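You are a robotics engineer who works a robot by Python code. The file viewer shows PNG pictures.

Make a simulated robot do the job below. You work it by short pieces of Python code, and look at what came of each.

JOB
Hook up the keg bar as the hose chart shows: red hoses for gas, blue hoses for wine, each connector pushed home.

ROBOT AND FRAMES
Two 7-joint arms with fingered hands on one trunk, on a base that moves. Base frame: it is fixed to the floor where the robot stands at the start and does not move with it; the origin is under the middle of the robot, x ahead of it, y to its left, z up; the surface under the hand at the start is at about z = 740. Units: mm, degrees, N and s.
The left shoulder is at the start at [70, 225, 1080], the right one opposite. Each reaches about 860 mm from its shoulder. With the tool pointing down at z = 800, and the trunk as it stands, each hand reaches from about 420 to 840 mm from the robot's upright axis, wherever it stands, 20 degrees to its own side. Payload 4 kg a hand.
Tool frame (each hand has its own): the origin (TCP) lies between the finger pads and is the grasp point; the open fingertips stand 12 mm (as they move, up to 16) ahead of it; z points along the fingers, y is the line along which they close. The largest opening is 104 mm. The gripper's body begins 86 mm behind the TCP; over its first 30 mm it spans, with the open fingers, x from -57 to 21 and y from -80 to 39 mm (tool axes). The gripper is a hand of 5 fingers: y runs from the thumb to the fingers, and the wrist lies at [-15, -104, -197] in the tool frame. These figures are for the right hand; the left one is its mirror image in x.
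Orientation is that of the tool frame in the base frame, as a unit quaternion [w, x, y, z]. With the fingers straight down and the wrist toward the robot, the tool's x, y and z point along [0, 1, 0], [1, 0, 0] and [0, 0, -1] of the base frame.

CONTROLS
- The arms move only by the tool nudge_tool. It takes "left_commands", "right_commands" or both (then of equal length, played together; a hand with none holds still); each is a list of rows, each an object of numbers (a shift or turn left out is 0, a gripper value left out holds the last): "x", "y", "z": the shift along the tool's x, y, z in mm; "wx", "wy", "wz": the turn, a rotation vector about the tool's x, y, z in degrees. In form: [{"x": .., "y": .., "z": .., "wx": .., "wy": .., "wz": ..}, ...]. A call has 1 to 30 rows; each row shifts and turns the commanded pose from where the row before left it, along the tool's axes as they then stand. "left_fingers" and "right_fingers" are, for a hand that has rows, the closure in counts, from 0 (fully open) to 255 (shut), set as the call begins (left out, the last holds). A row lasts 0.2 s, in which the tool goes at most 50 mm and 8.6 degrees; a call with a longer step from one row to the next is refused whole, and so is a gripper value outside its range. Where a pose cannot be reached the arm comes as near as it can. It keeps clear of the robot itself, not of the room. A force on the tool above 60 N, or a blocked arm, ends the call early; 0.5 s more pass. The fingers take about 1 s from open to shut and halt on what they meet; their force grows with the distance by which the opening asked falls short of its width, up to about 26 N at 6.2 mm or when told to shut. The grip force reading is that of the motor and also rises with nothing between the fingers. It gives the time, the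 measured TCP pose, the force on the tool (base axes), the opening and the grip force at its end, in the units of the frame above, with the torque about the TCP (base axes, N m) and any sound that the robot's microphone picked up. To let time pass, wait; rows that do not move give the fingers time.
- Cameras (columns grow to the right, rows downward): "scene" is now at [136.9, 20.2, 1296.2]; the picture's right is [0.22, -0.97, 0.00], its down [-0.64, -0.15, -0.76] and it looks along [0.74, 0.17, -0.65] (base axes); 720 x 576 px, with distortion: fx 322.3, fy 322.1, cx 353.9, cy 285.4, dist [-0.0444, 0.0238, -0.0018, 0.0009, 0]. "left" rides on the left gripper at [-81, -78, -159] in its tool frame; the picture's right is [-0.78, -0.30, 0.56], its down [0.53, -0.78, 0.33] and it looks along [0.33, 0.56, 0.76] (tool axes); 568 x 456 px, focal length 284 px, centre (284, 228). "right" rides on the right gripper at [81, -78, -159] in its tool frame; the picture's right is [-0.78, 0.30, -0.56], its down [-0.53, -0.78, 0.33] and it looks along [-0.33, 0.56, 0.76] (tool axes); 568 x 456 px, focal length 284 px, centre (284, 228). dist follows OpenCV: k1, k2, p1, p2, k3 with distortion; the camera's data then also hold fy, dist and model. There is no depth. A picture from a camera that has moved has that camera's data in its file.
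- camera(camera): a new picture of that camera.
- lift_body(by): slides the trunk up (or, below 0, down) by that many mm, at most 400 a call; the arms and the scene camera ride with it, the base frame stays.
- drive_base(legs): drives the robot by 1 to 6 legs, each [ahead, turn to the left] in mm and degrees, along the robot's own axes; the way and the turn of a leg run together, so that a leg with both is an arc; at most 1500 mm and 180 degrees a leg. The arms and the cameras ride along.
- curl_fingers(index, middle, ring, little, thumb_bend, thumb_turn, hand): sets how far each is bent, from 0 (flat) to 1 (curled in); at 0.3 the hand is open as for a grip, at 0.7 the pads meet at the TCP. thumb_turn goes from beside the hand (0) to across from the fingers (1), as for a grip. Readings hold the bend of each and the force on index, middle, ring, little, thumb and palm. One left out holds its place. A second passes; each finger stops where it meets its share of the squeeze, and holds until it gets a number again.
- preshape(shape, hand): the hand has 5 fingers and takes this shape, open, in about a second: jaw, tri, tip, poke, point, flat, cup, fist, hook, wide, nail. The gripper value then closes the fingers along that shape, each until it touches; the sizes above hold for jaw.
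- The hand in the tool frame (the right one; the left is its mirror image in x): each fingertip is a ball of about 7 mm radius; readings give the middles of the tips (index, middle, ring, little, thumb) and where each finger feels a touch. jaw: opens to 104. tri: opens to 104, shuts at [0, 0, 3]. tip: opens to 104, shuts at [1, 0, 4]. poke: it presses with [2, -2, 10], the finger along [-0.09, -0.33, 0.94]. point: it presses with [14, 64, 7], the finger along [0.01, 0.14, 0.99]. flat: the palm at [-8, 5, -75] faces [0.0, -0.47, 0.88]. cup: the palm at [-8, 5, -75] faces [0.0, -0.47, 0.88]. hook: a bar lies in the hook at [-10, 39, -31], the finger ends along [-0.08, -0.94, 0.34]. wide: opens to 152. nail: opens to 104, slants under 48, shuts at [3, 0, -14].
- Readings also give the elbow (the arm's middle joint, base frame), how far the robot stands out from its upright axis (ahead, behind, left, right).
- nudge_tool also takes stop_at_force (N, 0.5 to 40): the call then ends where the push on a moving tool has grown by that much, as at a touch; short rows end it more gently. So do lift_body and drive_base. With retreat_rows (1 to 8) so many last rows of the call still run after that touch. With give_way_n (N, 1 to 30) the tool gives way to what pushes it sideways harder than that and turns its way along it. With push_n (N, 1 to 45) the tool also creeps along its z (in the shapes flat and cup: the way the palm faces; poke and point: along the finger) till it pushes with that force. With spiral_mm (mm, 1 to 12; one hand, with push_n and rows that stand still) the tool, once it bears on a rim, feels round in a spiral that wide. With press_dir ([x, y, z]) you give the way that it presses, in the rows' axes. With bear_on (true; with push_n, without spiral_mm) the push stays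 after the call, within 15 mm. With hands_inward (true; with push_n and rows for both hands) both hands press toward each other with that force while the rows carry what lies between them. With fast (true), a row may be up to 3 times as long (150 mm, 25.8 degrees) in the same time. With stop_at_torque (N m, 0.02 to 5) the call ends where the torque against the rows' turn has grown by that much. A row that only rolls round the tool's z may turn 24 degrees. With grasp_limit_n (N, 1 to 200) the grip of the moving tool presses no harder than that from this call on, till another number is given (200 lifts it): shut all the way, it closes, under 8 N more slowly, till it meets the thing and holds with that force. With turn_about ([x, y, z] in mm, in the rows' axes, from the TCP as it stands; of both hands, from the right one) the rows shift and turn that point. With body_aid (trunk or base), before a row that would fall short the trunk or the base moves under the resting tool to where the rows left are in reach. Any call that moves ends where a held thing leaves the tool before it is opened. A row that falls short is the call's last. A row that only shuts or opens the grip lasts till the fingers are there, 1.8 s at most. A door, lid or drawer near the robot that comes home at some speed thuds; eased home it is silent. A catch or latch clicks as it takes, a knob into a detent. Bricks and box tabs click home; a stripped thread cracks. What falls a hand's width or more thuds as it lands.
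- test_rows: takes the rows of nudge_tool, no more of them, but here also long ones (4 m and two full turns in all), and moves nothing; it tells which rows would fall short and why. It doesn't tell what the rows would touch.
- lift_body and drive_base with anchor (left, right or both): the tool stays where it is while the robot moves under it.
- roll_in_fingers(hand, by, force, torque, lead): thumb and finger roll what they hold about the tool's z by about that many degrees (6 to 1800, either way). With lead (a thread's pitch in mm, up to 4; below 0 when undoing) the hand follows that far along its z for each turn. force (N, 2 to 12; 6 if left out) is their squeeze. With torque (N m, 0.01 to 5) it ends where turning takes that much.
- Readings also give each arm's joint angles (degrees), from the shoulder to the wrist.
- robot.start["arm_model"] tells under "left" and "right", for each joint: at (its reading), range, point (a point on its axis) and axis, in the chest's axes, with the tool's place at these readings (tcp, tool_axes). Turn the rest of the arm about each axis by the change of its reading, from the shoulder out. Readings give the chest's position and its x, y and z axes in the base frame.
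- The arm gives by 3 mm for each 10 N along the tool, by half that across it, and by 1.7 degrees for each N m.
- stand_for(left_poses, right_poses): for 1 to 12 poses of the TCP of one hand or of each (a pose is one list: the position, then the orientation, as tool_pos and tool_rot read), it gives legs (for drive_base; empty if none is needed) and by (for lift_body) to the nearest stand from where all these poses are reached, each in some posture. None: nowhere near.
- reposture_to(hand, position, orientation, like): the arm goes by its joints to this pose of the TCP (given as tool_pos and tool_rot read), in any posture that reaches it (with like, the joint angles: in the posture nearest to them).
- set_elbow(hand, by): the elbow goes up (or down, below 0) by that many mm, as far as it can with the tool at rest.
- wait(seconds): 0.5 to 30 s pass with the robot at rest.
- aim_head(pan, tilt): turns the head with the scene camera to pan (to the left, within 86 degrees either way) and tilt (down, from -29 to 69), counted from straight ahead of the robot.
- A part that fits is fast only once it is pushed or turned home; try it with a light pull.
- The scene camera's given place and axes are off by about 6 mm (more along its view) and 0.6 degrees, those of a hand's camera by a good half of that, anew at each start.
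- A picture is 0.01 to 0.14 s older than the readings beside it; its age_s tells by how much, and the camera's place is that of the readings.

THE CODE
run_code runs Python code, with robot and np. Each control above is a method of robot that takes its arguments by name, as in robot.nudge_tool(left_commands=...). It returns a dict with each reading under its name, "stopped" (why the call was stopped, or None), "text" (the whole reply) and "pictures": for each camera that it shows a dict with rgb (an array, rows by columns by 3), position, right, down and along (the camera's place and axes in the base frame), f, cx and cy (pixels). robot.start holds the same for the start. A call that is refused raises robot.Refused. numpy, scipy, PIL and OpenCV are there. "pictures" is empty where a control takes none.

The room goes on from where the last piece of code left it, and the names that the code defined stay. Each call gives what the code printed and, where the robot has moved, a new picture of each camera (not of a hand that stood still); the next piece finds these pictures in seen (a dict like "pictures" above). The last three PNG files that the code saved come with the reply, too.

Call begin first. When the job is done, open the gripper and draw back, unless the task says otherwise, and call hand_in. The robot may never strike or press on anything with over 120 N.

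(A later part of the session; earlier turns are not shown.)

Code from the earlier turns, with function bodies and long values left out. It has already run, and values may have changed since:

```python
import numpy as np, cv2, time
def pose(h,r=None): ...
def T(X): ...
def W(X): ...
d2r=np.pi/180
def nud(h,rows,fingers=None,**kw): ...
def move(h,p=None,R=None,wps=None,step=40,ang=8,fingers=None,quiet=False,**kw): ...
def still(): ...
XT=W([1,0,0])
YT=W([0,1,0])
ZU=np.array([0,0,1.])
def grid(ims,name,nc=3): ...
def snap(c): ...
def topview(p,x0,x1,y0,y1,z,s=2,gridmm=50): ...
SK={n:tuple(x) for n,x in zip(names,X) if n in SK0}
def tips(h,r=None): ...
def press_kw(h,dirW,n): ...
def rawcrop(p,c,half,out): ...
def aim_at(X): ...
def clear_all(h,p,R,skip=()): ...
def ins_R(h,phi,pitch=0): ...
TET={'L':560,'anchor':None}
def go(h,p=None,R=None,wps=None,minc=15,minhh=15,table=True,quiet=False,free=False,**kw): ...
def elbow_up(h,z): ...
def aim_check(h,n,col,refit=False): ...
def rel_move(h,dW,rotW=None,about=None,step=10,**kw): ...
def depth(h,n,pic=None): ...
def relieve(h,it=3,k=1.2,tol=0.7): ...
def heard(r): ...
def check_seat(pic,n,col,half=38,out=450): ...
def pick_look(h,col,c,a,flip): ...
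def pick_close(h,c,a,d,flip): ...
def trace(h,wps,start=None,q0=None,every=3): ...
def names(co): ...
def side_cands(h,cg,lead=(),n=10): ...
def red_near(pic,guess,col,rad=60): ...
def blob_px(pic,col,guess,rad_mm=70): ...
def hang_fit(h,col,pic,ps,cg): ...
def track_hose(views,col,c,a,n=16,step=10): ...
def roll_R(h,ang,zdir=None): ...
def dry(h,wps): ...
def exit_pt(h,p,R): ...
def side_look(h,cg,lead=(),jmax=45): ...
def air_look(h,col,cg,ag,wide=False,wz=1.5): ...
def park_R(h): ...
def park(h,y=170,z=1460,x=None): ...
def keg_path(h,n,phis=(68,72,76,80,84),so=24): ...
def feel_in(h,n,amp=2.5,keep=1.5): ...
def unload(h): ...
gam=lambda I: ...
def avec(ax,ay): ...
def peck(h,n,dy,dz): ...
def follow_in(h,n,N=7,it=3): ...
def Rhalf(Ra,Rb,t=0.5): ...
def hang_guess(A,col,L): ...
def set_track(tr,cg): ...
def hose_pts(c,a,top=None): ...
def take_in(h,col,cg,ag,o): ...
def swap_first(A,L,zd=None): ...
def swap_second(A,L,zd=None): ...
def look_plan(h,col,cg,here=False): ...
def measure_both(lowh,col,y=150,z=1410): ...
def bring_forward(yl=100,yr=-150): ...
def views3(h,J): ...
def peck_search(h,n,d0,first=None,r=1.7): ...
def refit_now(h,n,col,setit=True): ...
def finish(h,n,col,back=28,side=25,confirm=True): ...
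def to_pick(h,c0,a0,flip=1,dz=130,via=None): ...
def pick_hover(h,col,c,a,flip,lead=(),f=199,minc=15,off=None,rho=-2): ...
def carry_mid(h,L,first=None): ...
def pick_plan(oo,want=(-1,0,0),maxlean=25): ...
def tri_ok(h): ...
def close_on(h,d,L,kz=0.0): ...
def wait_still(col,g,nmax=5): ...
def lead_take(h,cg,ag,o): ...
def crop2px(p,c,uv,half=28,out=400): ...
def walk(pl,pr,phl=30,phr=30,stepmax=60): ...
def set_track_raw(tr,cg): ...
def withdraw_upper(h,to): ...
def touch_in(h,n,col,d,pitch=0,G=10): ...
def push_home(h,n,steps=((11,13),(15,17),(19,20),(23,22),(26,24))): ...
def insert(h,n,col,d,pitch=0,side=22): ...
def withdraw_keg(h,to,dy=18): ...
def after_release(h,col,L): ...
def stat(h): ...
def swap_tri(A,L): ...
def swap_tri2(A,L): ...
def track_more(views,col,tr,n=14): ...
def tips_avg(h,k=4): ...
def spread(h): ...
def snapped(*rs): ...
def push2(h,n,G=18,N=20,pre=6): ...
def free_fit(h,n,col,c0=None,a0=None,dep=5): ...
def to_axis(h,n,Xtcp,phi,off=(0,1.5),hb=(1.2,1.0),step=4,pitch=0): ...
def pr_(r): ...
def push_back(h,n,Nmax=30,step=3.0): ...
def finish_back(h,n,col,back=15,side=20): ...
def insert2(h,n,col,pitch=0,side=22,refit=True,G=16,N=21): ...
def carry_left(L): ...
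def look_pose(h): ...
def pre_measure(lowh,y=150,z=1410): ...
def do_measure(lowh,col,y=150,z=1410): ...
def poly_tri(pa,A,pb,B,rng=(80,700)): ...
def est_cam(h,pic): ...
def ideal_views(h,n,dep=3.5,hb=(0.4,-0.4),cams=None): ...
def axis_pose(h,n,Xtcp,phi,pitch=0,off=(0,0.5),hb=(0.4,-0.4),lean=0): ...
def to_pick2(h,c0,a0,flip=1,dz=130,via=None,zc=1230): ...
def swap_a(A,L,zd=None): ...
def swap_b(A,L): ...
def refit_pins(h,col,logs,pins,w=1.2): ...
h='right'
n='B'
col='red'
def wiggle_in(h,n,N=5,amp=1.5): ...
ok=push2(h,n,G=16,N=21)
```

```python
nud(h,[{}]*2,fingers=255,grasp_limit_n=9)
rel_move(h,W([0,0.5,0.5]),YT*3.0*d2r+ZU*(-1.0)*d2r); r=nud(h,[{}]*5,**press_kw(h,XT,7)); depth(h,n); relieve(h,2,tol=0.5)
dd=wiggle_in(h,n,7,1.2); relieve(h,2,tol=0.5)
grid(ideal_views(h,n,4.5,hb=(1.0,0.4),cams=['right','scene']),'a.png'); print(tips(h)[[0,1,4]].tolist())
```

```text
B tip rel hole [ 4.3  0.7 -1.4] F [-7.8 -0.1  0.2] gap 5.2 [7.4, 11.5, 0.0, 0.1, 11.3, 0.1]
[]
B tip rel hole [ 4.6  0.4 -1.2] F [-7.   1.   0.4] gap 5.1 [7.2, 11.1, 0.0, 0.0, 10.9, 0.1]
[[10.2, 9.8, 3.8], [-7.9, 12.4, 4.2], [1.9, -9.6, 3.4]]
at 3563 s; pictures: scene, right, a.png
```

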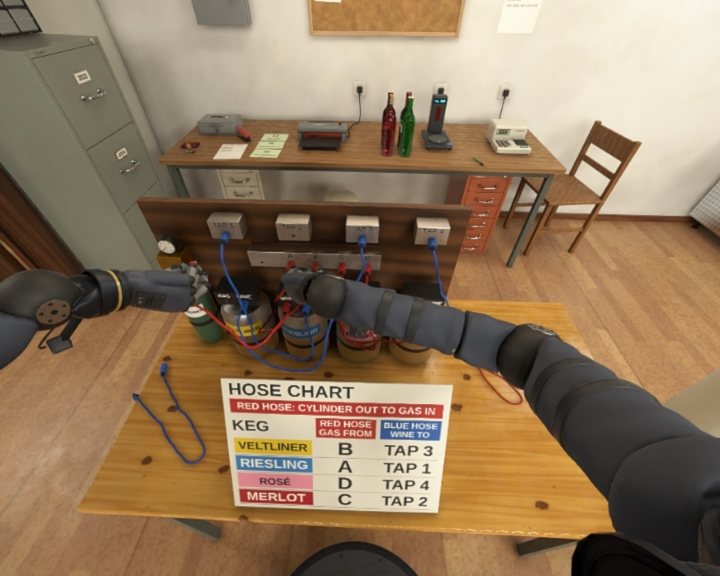

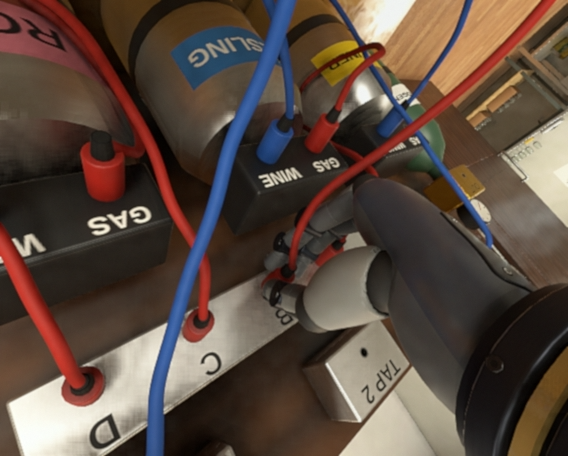

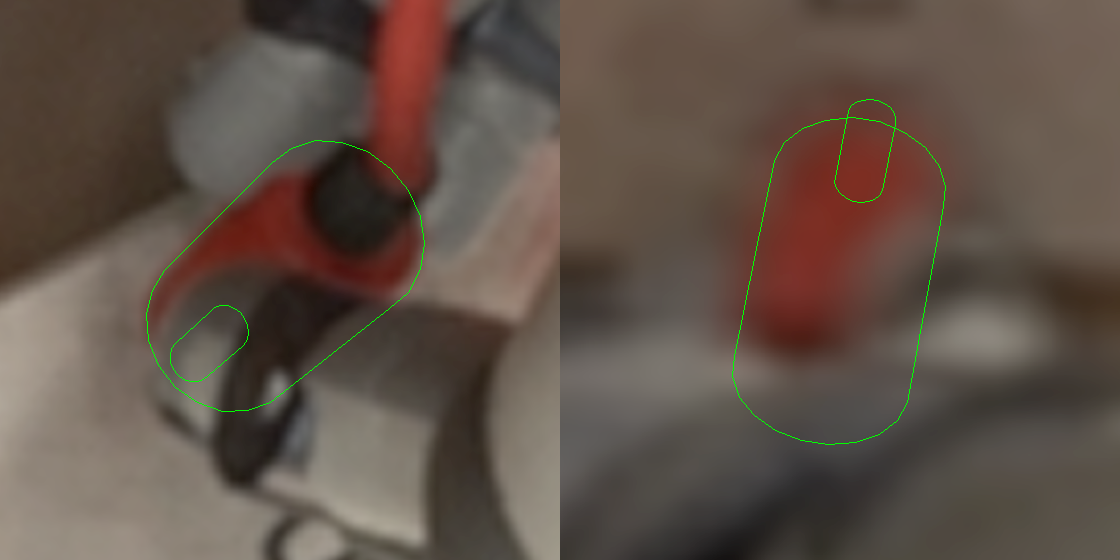

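```python
ok=push2(h,n,G=16,N=23); print(ok)
if ok: nud(h,[{}],fingers=255,grasp_limit_n=12); finish(h,n,col,24,12,confirm=False)
else: grid(ideal_views(h,n,4.5,hb=(1.0,0.4),cams=['right','scene']),'a.png')
```

```text
B tip rel hole [ 5.5  0.4 -0.5] F [-5.4  1.2 -0.4] gap 5.6 [11.4, 15.9, 0.0, 0.0, 17.1, 0.0]
spread 18.2
B tip rel hole [5.5 0.6 0.4] F [-14.1  -1.5  -1.1] gap 5.9 [11.8, 16.0, 0.1, 0.0, 19.0, 0.0]
  spread 18.2 [[9.6, 9.5, 4.1], [-8.6, 13.3, 4.5], [1.9, -9.6, 3.4]]
>> heard: snap
B tip rel hole [9.5 0.9 0.1] F [-14.9  -1.3   0.2] gap 6.2 [12.2, 16.2, 0.0, 0.0, 19.7, 0.0]
  spread 18.2 [[9.6, 9.5, 4.1], [-8.6, 11.9, 4.0], [1.9, -9.6, 3.4]]
True
pull [4.2 0.3 1.2] after 3.4 mm
B tip rel hole [ 7.  -0.1 -1. ] F [ 3.6 -0.2  1. ] gap 4.1 [6.2, 9.5, 0.0, 0.0, 8.1, 0.0]
holds True
right T [ 748.2  129.3 1050. ] F [-0.3  0.4 -0.3] gap 31.5 ff [0.0, 0.0, 0.0, 0.0, 0.1, 0.0] q [53, 17, -71, 92, 7, -61, -55] elbT [ 488.6 -228.9 1144.1]
None
{'manif': 36, 'heads': 28, 'plugs': -2}
pnp ['OUT', 'IN', 'T2'] shift T [ 1.2  0.6 -1.1] rot [0.15, 0.18, 0.3] res 0.08
B gap to face 2.5 {'n': [37], 'rms': 0.09, 'sd': [0.6, 0.3, 0.1, 0.7, 0.4]}
at 3591 s; pictures: scene, right, a.png
```

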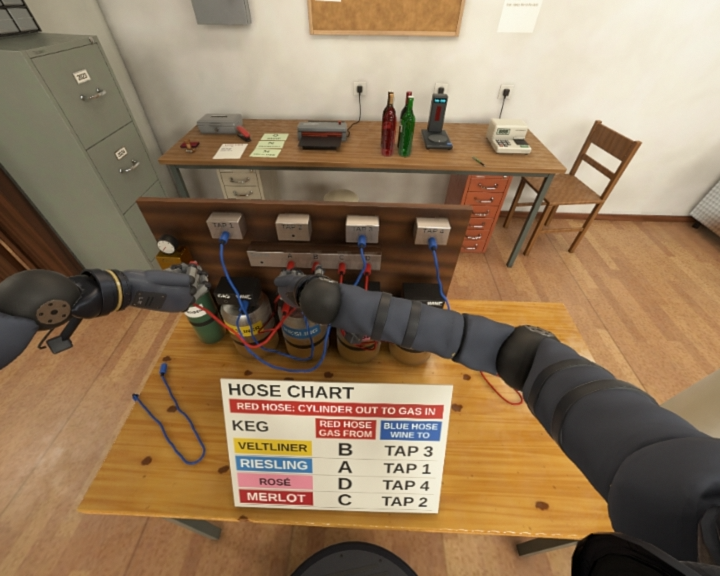

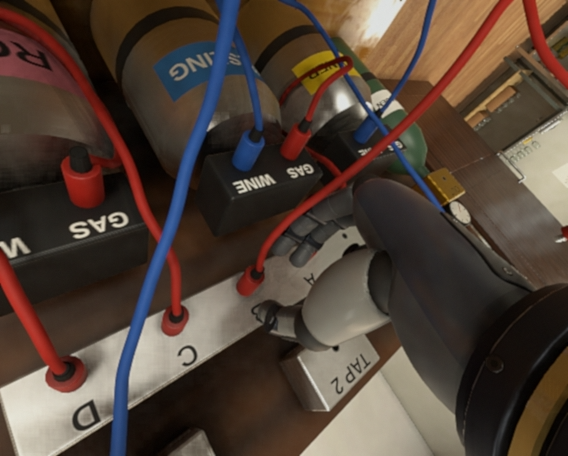

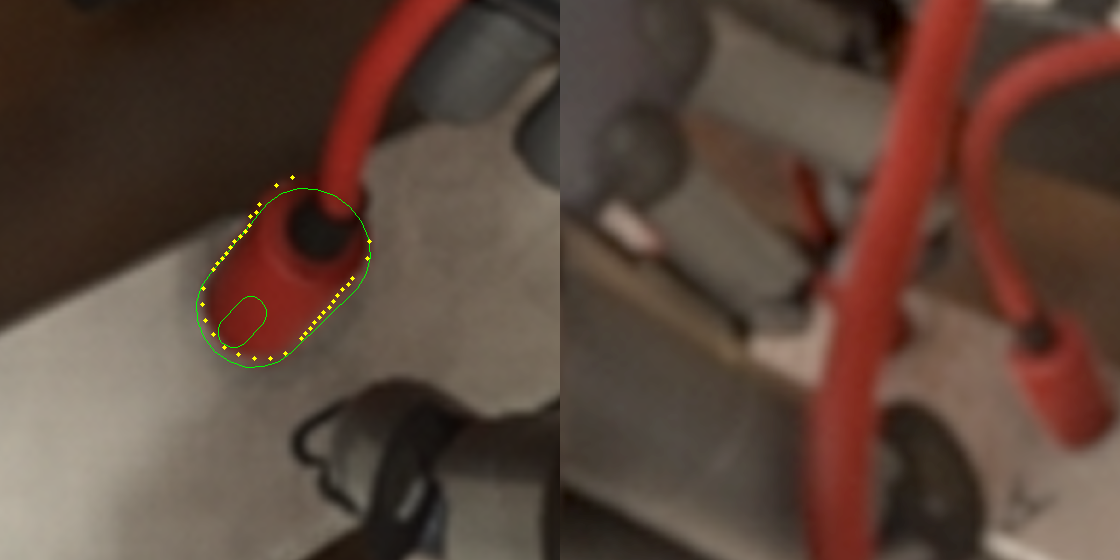

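```python
withdraw_upper('right',[690,90,1200]); still()
pr=snap('right'); ps=snap('scene'); pl=snap('left'); cB=W(SK['B'])-XT*10
grid([gam(rawcrop(pr,cB,90,600)),gam(rawcrop(ps,cB,90,600)),gam(rawcrop(pl,cB,90,600))],'a.png')
```

```text
at 3596 s; pictures: scene, right, a.png
```

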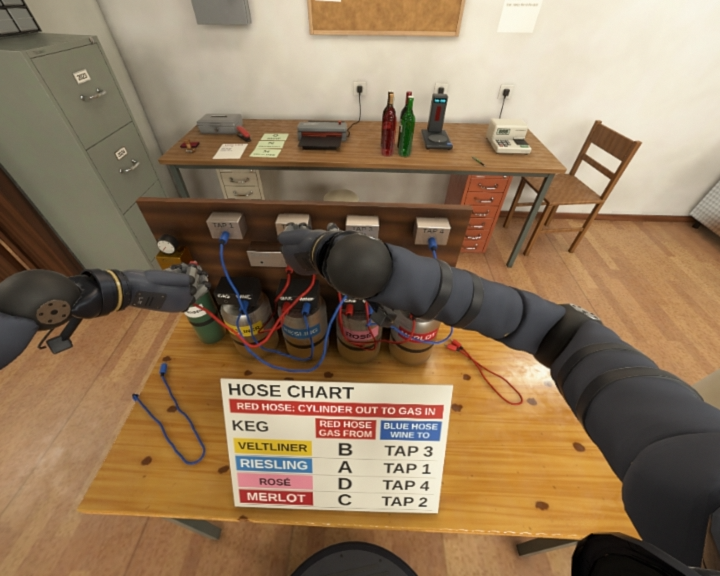

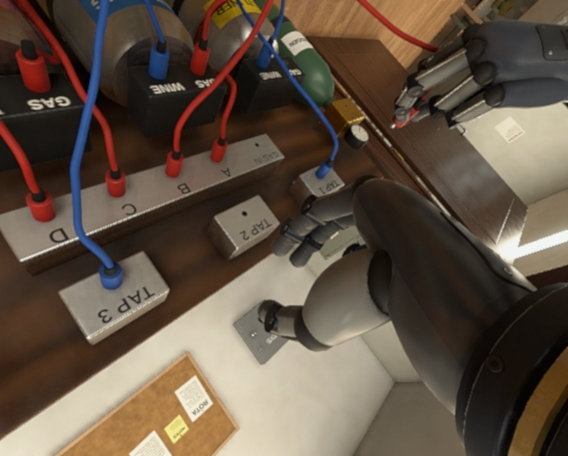

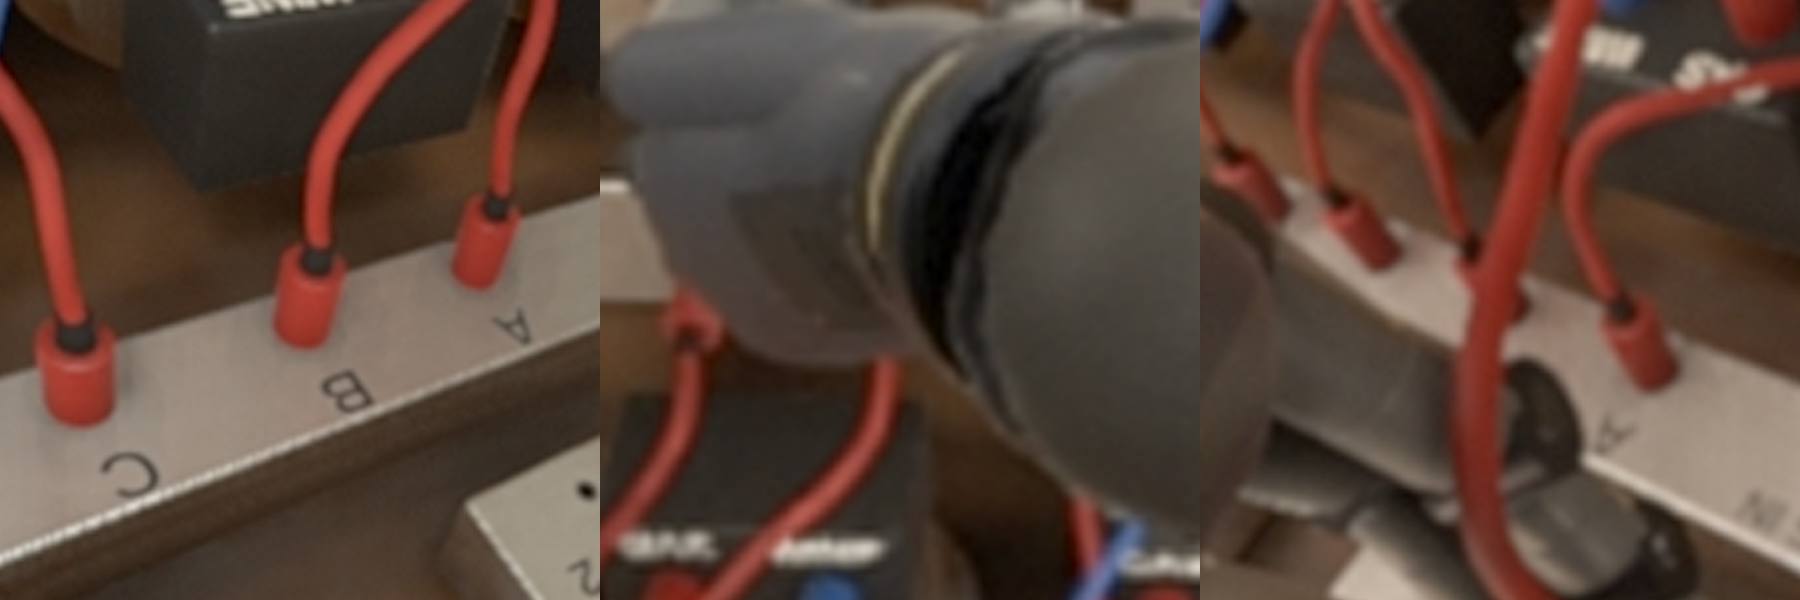

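```python
import inspect
h='left';n='Veg';col='red'
wps=keg_path(h,n)
go(h,wps=wps[:1]); elbow_up(h,1130)
r=go(h,wps=wps[1:],minc=5,step=10,stop_at_force=4); print(r['stopped'])
d,J=aim_check(h,n,col); views3(h,J)
```

```text
keg path phi 84 clear 23
left T [ 671.2  340.7 1092.5] F [ 0.3 -0.4  0.1] gap 4.5 ff [4.0, 6.4, 0.0, 0.0, 7.1, 0.0] q [54, 47, -64, 112, 28, -70, -114] elbT [ 265.5  501.3 1195.7]
left T [682.4 338.6 962.4] F [-0.4 -0.4  0. ] gap 4.5 ff [4.1, 6.6, 0.0, 0.1, 7.1, 0.0] q [44, 41, -69, 97, 15, -55, -110] elbT [ 256.9  473.2 1144.6]
None
own refit dc [ 0.1  0.4 -0.2] ax 10.5 ay -0.0 (was ax 13.1 ay -4.1) {'n': [9], 'rms': 0.15, 'sd': [0.2, 0.3, 0.4, 1.8, 0.9]}
hole score 0.94 seen offset (right,up) -0.9 -0.6 | tip->hole T [25.3  2.9 -0.5] | axis yaw -0.1 pitch up -1.9
at 3604 s; pictures: scene, left, a.png
```

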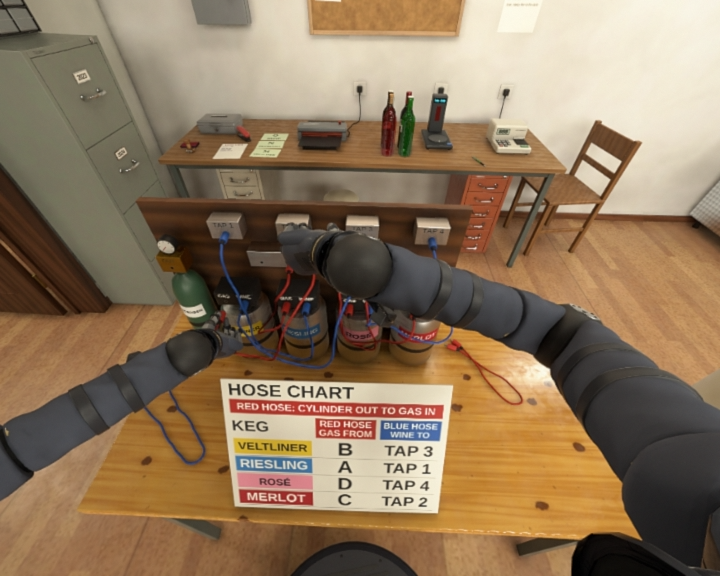

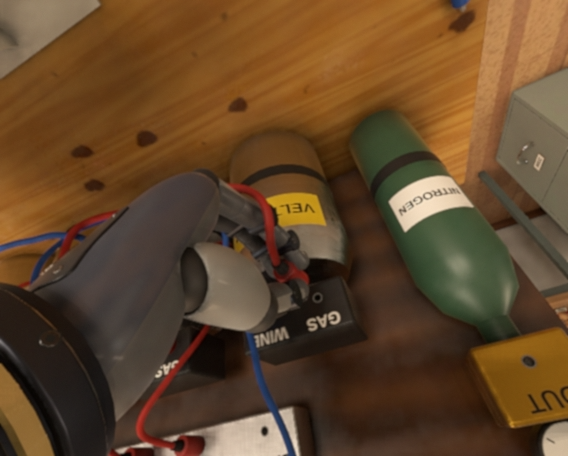

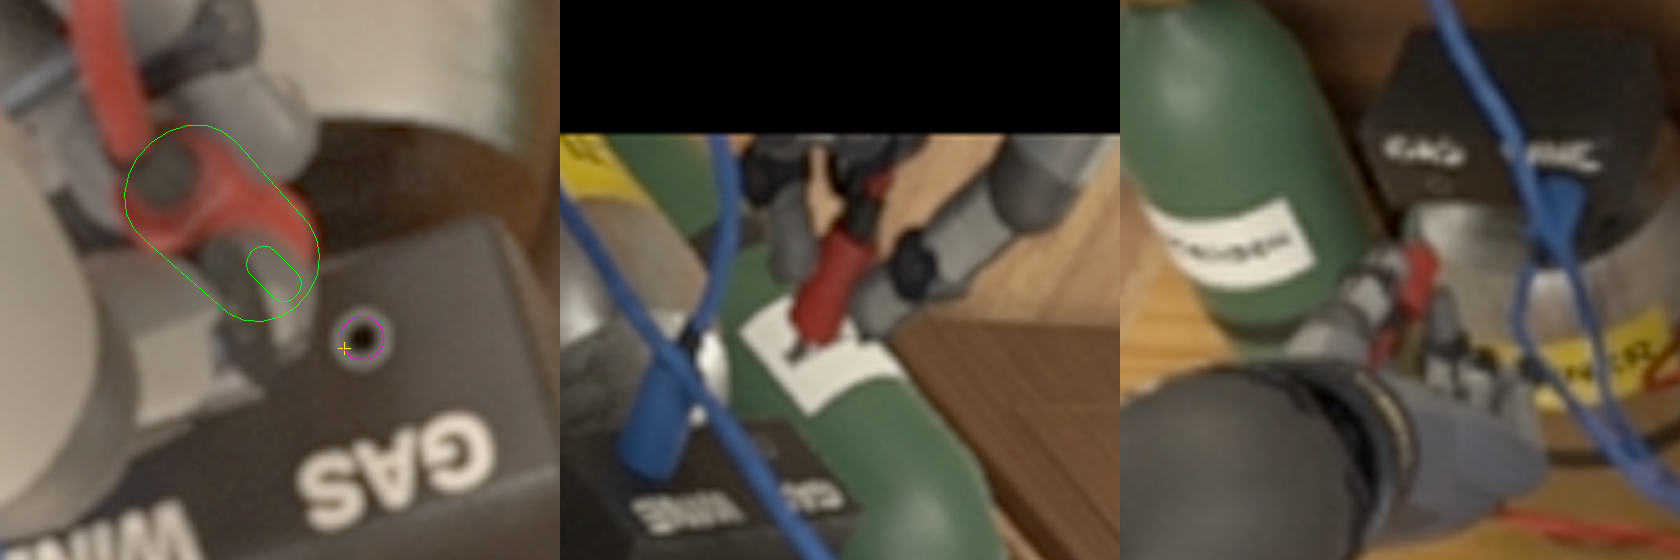

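```python
p,R=pose(h)
for dep in (0,10,20,25,30,35):
    print(dep,{k:int(v) for k,v in clear_all(h,p+XT*dep+YT*2.9,R).items() if v<40})
```

```text
0 {'kegs': 39, 'chart': 24, 'plugs': 25}
10 {'heads': 33, 'kegs': 31, 'chart': 28, 'plugs': 24}
20 {'heads': 23, 'kegs': 23, 'chart': 32, 'plugs': 18}
25 {'heads': 18, 'kegs': 19, 'chart': 35, 'plugs': 13}
30 {'heads': 13, 'kegs': 15, 'chart': 37, 'plugs': 9}
35 {'heads': 8, 'kegs': 11, 'plugs': 4}
at 3604 s; pictures: none, as the robot has not moved
```

```python
ok,dd=insert2(h,n,col,2,side=6)
```

```text
own refit dc [ 0.3  0.3 -0.2] ax 10.9 ay -1.3 (was ax 13.1 ay -4.1) {'n': [8], 'rms': 0.18, 'sd': [0.2, 0.3, 0.4, 2.1, 0.9]}
hole score 0.94 seen offset (right,up) -1.1 -0.6 | tip->hole T [25.6  2.7  0.9] | axis yaw 1.8 pitch up -4.9
own refit dc [-0.   0.7 -0.2] ax 10.0 ay -0.2 (was ax 10.9 ay -1.3) {'n': [9], 'rms': 0.21, 'sd': [0.2, 0.3, 0.4, 1.0, 0.7]}
hole score 0.42 seen offset (right,up) -1.4 -1.4 | tip->hole T [13.  -1.4  1.8] | axis yaw -0.1 pitch up -2.4
STOPPED: stopped in row 7 (left hand): the force on the tool changed by as much as was asked; the commanded pose now li
Veg tip rel hole [4.1 1.8 0.9] F [-3.2  0.2 -1. ] gap 4.9 [6.9, 9.6, 0.0, 0.1, 10.2, 0.0]
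Veg tip rel hole [4.3 1.5 0.1] F [-5.1  0.2 -0.4] gap 4.9 [6.8, 9.4, 0.0, 0.0, 10.8, 0.0]
Veg tip rel hole [4.7 1.6 0.2] F [-6.1 -0.6 -0.2] gap 2.9 [8.7, 12.5, 0.0, 0.0, 16.0, 0.0]
spread 18.1
Veg tip rel hole [ 6.4  1.9 -0.6] F [-10.2   0.8  -0.1] gap 2.9 [9.0, 12.4, 0.0, 0.0, 17.1, 0.0]
  spread 18.1 [[-8.8, 8.0, 3.9], [9.3, 12.6, 4.6], [-1.1, -7.5, 3.4]]
>> heard: snap
Veg tip rel hole [10.7  1.9  0.2] F [-11.8   0.    0.1] gap 2.9 [8.8, 12.9, 0.0, 0.1, 17.5, 0.1]
  spread 18.1 [[-8.8, 8.0, 3.9], [9.3, 12.6, 4.6], [-1.1, -7.5, 3.4]]
snap True
pull [ 3.3 -0.2  0.5] after 3.5 mm
Veg tip rel hole [10.2  0.5  1.3] F [ 3.6 -0.3  0.4] gap 1.9 [5.7, 9.5, 0.0, 0.1, 8.5, 0.0]
holds True
left T [688.7 337.2 965.8] F [ 1.5 -0.6  1.7] gap 32.4 ff [0.0, 0.0, 0.1, 0.1, 0.0, 0.1] q [43, 42, -69, 96, 12, -51, -109] elbT [ 256.3  473.1 1146.4]
None
{'heads': 36, 'kegs': 35, 'chart': 21, 'plugs': -5}
pnp ['OUT', 'IN'] shift T [-0.4  0.8  0.7] rot [-0.05, -0.06, 0.05] res 0.01
Veg gap to face 1.4 {'n': [35], 'rms': 0.06, 'sd': [0.6, 0.1, 0.2, 0.5, 0.7]}
at 3640 s; pictures: scene, left, a.png
```

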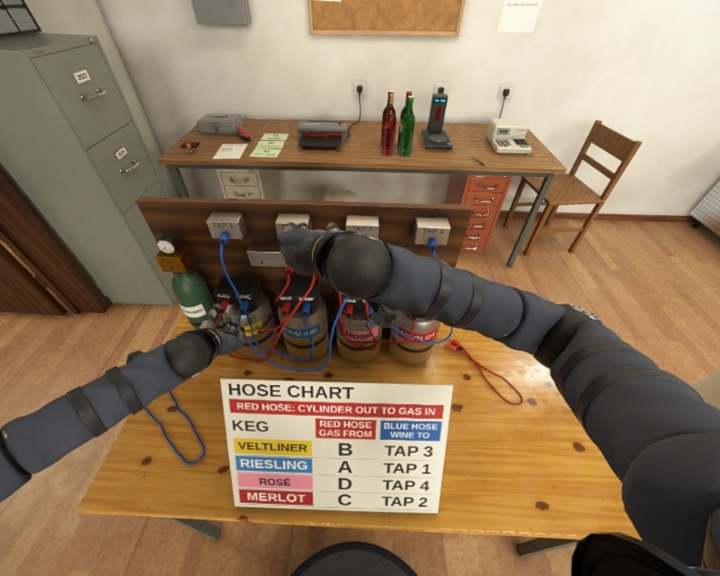

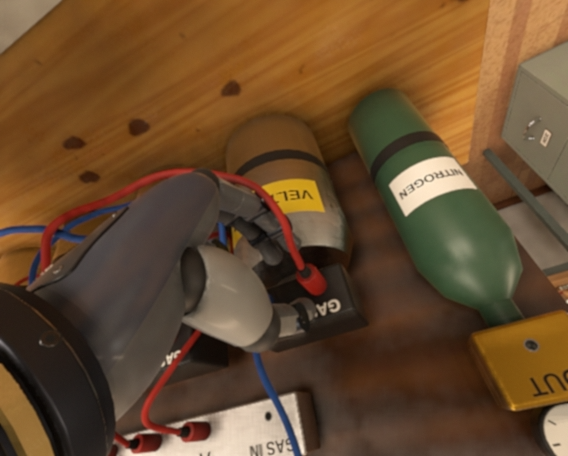

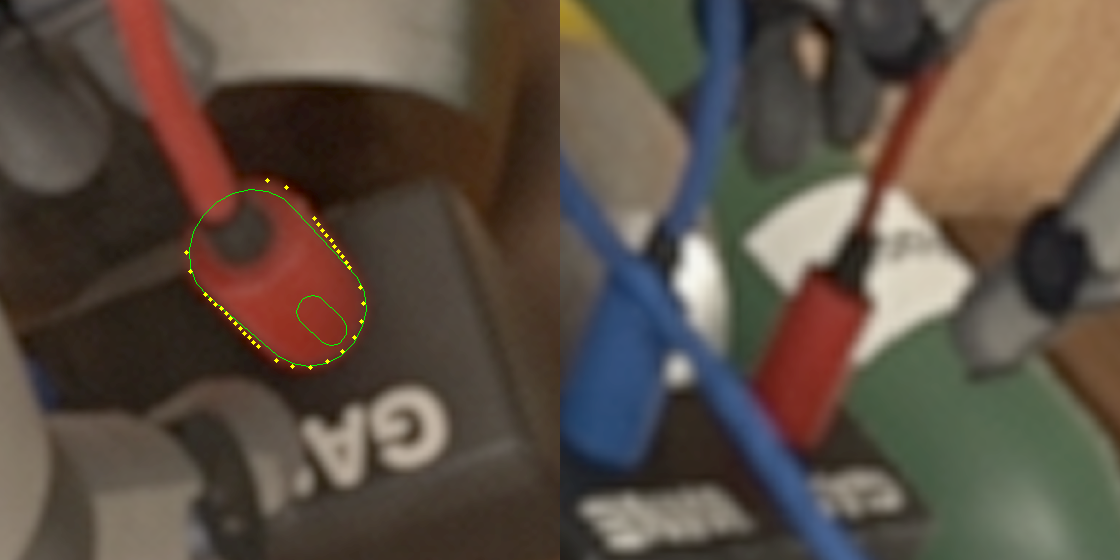

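```python
p,R=pose(h)
print(np.round(T(p),1)); print(np.round([T(R[:,i]) for i in range(3)],2))
print(np.round([T(p+R@t) for t in tips(h)],1))
grid([gam(rawcrop(snap('scene'),W([690,280,960]),170,700)),gam(snap('right')['rgb'])],'a.png')
```

```text
[688.8 337.2 965.8]
[[ 0.2 -1.   0.1]
 [-0.1 -0.1 -1. ]
 [ 1.   0.2 -0.1]]
[[691.3 344.2 940.6]
 [692.3 326.2 943.2]
 [640.2 303.2 978.4]
 [635.7 292.2 982.4]
 [693.6 340.9 989. ]]
at 3640 s; pictures: a.png
```

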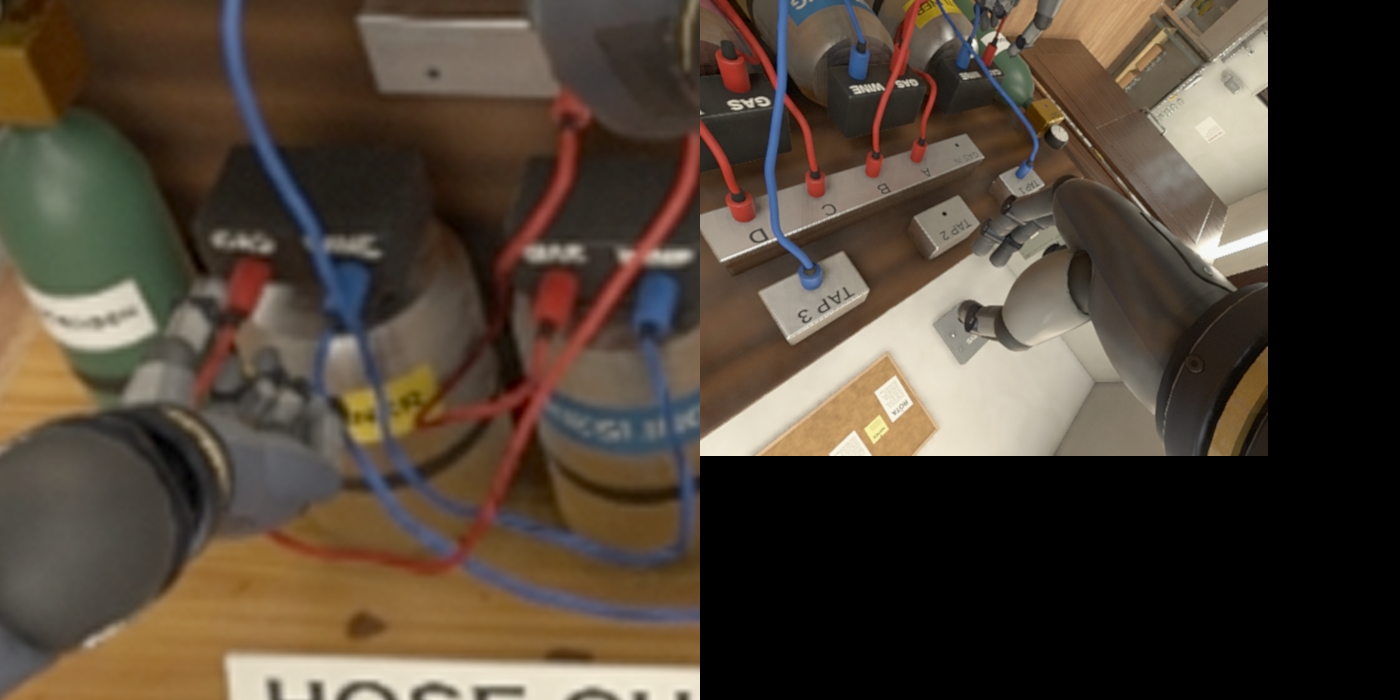

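```python
p,R=pose(h)
r=move(h,wps=[(p-XT*7-YT*14+ZU*8,R),(p-XT*10-YT*16+ZU*60,R),(p-XT*16-YT*8+ZU*110,R)],step=8,stop_at_force=2.5); print(r['stopped'])
```

```text
left T [ 671.7  328.  1076.7] F [ 0.5  0.9 -0.4] gap 30.7 ff [0.0, 0.0, 0.0, 0.0, 0.1, 0.0] q [51, 47, -66, 112, 23, -65, -112] elbT [ 258.2  499.7 1183.9]
None
at 3646 s; pictures: scene, left
```

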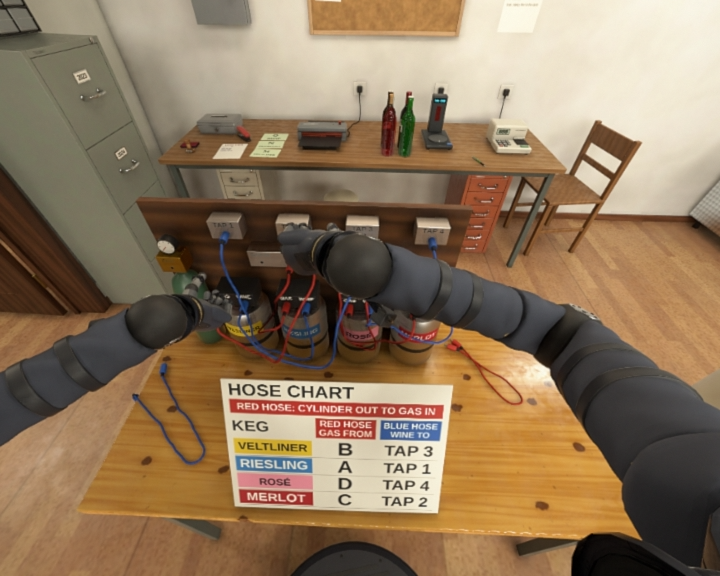

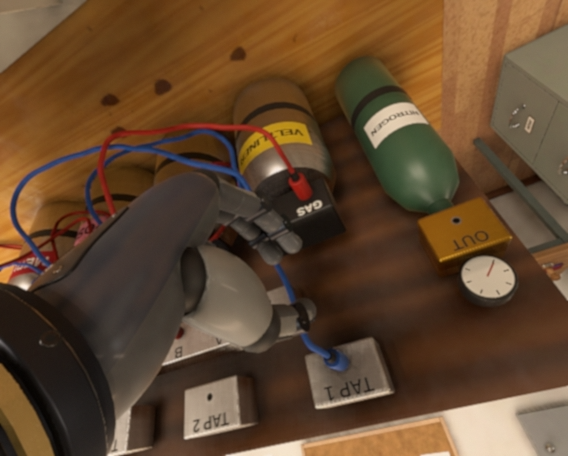

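```python
go(h,W([620,340,1170]),ins_R(h,30),free=True,quiet=True)
print(TET)
```

```text
{'L': 0, 'anchor': None}
at 3647 s; pictures: scene, left
```

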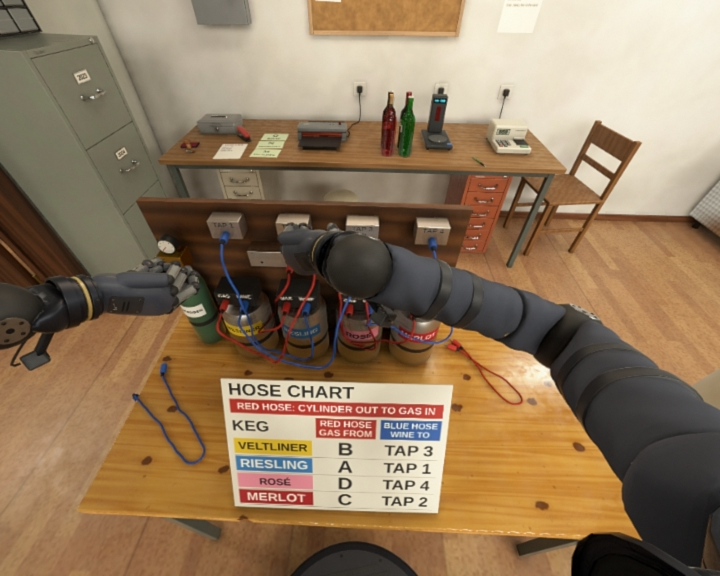

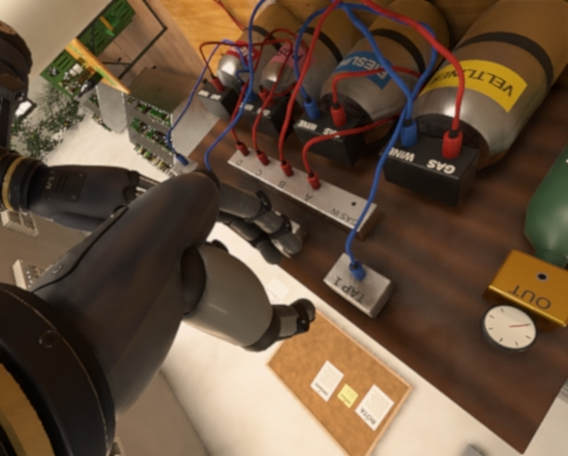

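```python
import types
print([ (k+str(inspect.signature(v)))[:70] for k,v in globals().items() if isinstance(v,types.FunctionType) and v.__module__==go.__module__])
pic=snap('right')
grid([check_seat(pic,n_,'red',out=420) for n_ in ('A','B','C','D')],'a.png')
```

```text
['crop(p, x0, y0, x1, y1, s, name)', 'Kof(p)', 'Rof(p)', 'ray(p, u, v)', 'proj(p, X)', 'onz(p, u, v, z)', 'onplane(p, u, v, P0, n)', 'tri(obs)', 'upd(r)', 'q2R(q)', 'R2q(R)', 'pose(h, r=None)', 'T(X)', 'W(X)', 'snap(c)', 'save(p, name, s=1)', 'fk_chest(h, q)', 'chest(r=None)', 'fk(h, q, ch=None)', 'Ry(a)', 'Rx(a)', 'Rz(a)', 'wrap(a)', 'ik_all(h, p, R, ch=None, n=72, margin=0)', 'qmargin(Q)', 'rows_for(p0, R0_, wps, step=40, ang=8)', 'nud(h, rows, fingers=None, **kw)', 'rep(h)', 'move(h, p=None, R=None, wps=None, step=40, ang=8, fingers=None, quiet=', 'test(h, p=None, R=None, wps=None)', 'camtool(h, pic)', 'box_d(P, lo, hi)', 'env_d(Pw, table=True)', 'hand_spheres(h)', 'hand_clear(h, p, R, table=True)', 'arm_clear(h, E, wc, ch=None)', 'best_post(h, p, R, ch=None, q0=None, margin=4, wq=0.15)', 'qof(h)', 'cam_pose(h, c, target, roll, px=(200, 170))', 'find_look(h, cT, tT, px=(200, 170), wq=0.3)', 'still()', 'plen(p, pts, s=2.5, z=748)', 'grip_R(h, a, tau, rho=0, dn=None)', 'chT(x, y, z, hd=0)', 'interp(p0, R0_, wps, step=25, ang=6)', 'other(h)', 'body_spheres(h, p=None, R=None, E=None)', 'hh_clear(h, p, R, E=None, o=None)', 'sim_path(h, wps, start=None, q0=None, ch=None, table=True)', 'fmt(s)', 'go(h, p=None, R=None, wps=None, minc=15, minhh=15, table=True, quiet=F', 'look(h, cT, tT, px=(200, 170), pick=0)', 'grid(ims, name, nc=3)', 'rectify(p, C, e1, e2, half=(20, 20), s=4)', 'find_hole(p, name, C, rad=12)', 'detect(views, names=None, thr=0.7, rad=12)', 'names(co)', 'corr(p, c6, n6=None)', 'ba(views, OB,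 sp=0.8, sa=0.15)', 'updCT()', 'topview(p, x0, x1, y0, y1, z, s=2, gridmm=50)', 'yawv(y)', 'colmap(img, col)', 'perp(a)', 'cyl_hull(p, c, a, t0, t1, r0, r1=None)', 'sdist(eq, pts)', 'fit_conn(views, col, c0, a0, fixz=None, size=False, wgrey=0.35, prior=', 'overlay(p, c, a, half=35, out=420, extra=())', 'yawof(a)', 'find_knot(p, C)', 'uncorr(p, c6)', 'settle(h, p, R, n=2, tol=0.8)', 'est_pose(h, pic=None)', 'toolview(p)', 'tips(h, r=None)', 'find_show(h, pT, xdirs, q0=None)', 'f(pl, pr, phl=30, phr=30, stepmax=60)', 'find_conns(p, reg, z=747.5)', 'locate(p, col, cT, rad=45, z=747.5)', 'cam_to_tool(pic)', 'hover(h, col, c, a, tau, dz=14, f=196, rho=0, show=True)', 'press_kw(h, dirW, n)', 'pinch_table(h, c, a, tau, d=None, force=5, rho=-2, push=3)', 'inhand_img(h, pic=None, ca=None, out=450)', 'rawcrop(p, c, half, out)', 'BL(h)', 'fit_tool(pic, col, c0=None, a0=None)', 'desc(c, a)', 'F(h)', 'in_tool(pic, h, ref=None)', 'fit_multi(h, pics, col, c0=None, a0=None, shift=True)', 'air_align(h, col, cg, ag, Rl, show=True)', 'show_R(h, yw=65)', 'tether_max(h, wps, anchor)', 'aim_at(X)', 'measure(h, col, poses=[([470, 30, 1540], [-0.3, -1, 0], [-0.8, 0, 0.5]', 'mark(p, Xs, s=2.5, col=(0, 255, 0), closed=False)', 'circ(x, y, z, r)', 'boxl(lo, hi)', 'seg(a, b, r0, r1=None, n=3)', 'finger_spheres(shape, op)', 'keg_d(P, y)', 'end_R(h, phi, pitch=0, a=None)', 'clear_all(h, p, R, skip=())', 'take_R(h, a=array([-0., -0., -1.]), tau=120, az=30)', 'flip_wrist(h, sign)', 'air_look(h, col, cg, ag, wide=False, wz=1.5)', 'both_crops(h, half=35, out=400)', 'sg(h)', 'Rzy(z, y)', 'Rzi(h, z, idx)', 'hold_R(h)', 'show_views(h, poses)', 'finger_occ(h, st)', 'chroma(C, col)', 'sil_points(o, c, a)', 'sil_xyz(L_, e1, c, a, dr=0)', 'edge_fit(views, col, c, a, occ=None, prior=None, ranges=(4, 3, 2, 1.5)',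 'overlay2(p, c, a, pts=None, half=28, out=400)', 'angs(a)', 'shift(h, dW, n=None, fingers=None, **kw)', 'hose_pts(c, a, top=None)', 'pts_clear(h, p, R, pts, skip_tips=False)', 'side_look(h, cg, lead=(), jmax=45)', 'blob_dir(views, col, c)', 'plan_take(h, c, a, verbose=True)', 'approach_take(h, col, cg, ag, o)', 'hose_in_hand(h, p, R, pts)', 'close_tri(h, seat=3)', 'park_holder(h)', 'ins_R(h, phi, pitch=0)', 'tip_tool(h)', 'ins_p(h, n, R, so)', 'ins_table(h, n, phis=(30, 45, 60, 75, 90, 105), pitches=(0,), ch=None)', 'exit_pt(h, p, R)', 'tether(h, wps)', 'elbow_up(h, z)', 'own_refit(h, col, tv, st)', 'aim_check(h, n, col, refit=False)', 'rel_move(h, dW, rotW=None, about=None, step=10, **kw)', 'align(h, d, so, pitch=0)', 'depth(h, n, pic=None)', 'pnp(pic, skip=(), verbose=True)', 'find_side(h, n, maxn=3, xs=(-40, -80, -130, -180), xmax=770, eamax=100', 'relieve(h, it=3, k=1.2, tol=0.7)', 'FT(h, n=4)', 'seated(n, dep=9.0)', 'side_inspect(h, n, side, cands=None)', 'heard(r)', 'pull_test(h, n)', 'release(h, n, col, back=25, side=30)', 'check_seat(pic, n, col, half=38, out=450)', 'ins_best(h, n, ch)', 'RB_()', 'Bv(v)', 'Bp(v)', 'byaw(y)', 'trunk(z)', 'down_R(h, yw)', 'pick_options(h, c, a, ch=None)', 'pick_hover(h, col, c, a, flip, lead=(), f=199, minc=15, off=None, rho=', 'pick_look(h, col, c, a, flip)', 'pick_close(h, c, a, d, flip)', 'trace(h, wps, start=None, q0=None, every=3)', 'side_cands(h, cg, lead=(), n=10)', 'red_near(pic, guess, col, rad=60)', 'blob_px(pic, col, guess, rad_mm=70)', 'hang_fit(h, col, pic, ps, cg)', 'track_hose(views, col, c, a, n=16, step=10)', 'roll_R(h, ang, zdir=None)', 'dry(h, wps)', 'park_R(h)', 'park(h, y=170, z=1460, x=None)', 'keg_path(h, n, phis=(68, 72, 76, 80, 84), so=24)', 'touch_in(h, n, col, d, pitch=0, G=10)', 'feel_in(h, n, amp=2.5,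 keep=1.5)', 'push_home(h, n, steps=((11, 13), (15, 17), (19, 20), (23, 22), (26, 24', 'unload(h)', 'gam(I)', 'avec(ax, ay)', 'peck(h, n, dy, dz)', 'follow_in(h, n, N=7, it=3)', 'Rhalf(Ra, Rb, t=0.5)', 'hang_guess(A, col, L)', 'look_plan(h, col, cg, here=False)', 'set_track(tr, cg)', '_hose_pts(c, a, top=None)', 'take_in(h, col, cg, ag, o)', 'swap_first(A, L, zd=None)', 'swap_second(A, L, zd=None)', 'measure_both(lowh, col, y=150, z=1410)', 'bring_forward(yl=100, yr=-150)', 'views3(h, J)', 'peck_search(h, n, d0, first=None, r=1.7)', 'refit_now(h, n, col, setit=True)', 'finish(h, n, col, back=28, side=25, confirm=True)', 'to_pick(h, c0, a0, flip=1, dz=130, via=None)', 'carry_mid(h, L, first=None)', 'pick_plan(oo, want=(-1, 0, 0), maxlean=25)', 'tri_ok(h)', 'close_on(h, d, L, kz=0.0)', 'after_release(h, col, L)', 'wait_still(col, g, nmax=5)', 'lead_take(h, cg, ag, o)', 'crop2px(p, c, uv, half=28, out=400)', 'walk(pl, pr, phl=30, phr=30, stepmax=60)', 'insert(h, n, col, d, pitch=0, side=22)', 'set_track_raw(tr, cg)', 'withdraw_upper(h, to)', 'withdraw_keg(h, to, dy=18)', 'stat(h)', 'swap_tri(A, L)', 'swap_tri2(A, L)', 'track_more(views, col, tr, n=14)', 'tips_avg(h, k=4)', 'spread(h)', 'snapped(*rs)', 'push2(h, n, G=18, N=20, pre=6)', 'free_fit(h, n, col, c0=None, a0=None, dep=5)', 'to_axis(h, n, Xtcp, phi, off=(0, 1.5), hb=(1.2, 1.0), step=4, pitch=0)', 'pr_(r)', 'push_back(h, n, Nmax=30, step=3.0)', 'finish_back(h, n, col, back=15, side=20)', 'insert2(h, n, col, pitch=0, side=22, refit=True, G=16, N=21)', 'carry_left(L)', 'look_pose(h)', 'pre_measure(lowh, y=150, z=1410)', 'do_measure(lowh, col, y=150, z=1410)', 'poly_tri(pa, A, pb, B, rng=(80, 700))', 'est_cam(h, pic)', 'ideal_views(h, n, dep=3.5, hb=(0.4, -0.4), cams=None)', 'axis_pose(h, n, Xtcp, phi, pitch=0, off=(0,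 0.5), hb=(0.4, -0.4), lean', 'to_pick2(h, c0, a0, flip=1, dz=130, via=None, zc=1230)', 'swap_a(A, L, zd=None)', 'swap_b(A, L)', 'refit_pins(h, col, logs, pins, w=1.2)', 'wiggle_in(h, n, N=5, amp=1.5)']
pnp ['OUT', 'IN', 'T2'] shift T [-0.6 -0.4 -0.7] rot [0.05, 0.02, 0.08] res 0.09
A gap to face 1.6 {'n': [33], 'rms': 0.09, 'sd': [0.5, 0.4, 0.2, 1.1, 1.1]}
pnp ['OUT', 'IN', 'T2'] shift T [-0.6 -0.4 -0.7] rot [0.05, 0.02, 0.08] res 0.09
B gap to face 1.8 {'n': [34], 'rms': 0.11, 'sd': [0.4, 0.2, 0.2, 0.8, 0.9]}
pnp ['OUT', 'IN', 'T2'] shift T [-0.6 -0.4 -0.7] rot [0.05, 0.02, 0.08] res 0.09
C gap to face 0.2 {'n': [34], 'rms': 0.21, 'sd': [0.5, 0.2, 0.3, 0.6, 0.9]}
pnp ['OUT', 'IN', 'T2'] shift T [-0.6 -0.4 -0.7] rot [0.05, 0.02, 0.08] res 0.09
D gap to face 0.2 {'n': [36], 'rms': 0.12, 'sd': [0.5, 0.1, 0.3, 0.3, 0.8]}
at 3647 s; pictures: a.png
```

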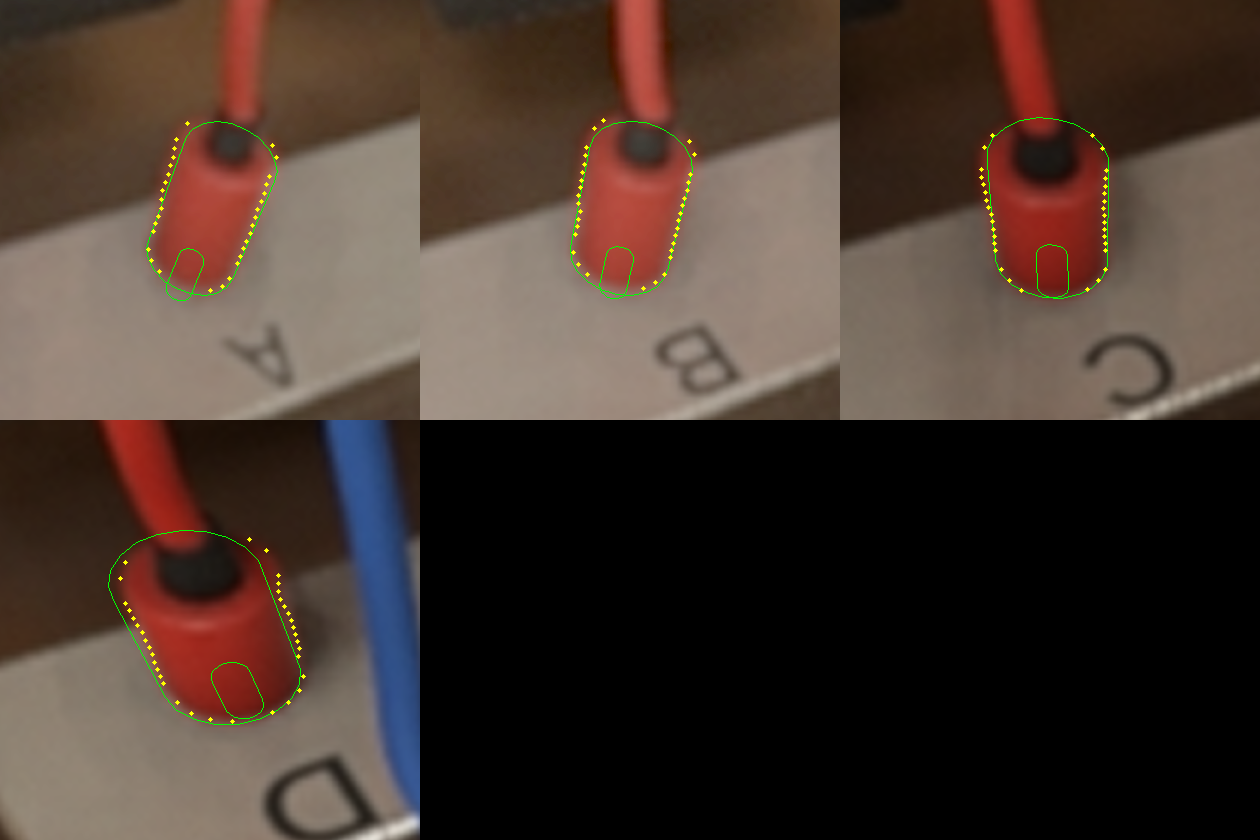

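```python
aim_at(W([720,-320,747])); still(); pic=snap('scene')
grid([topview(pic,560,860,-480,-180,745,3)],'a.png')
```

```text
at 3649 s; pictures: scene, a.png
```

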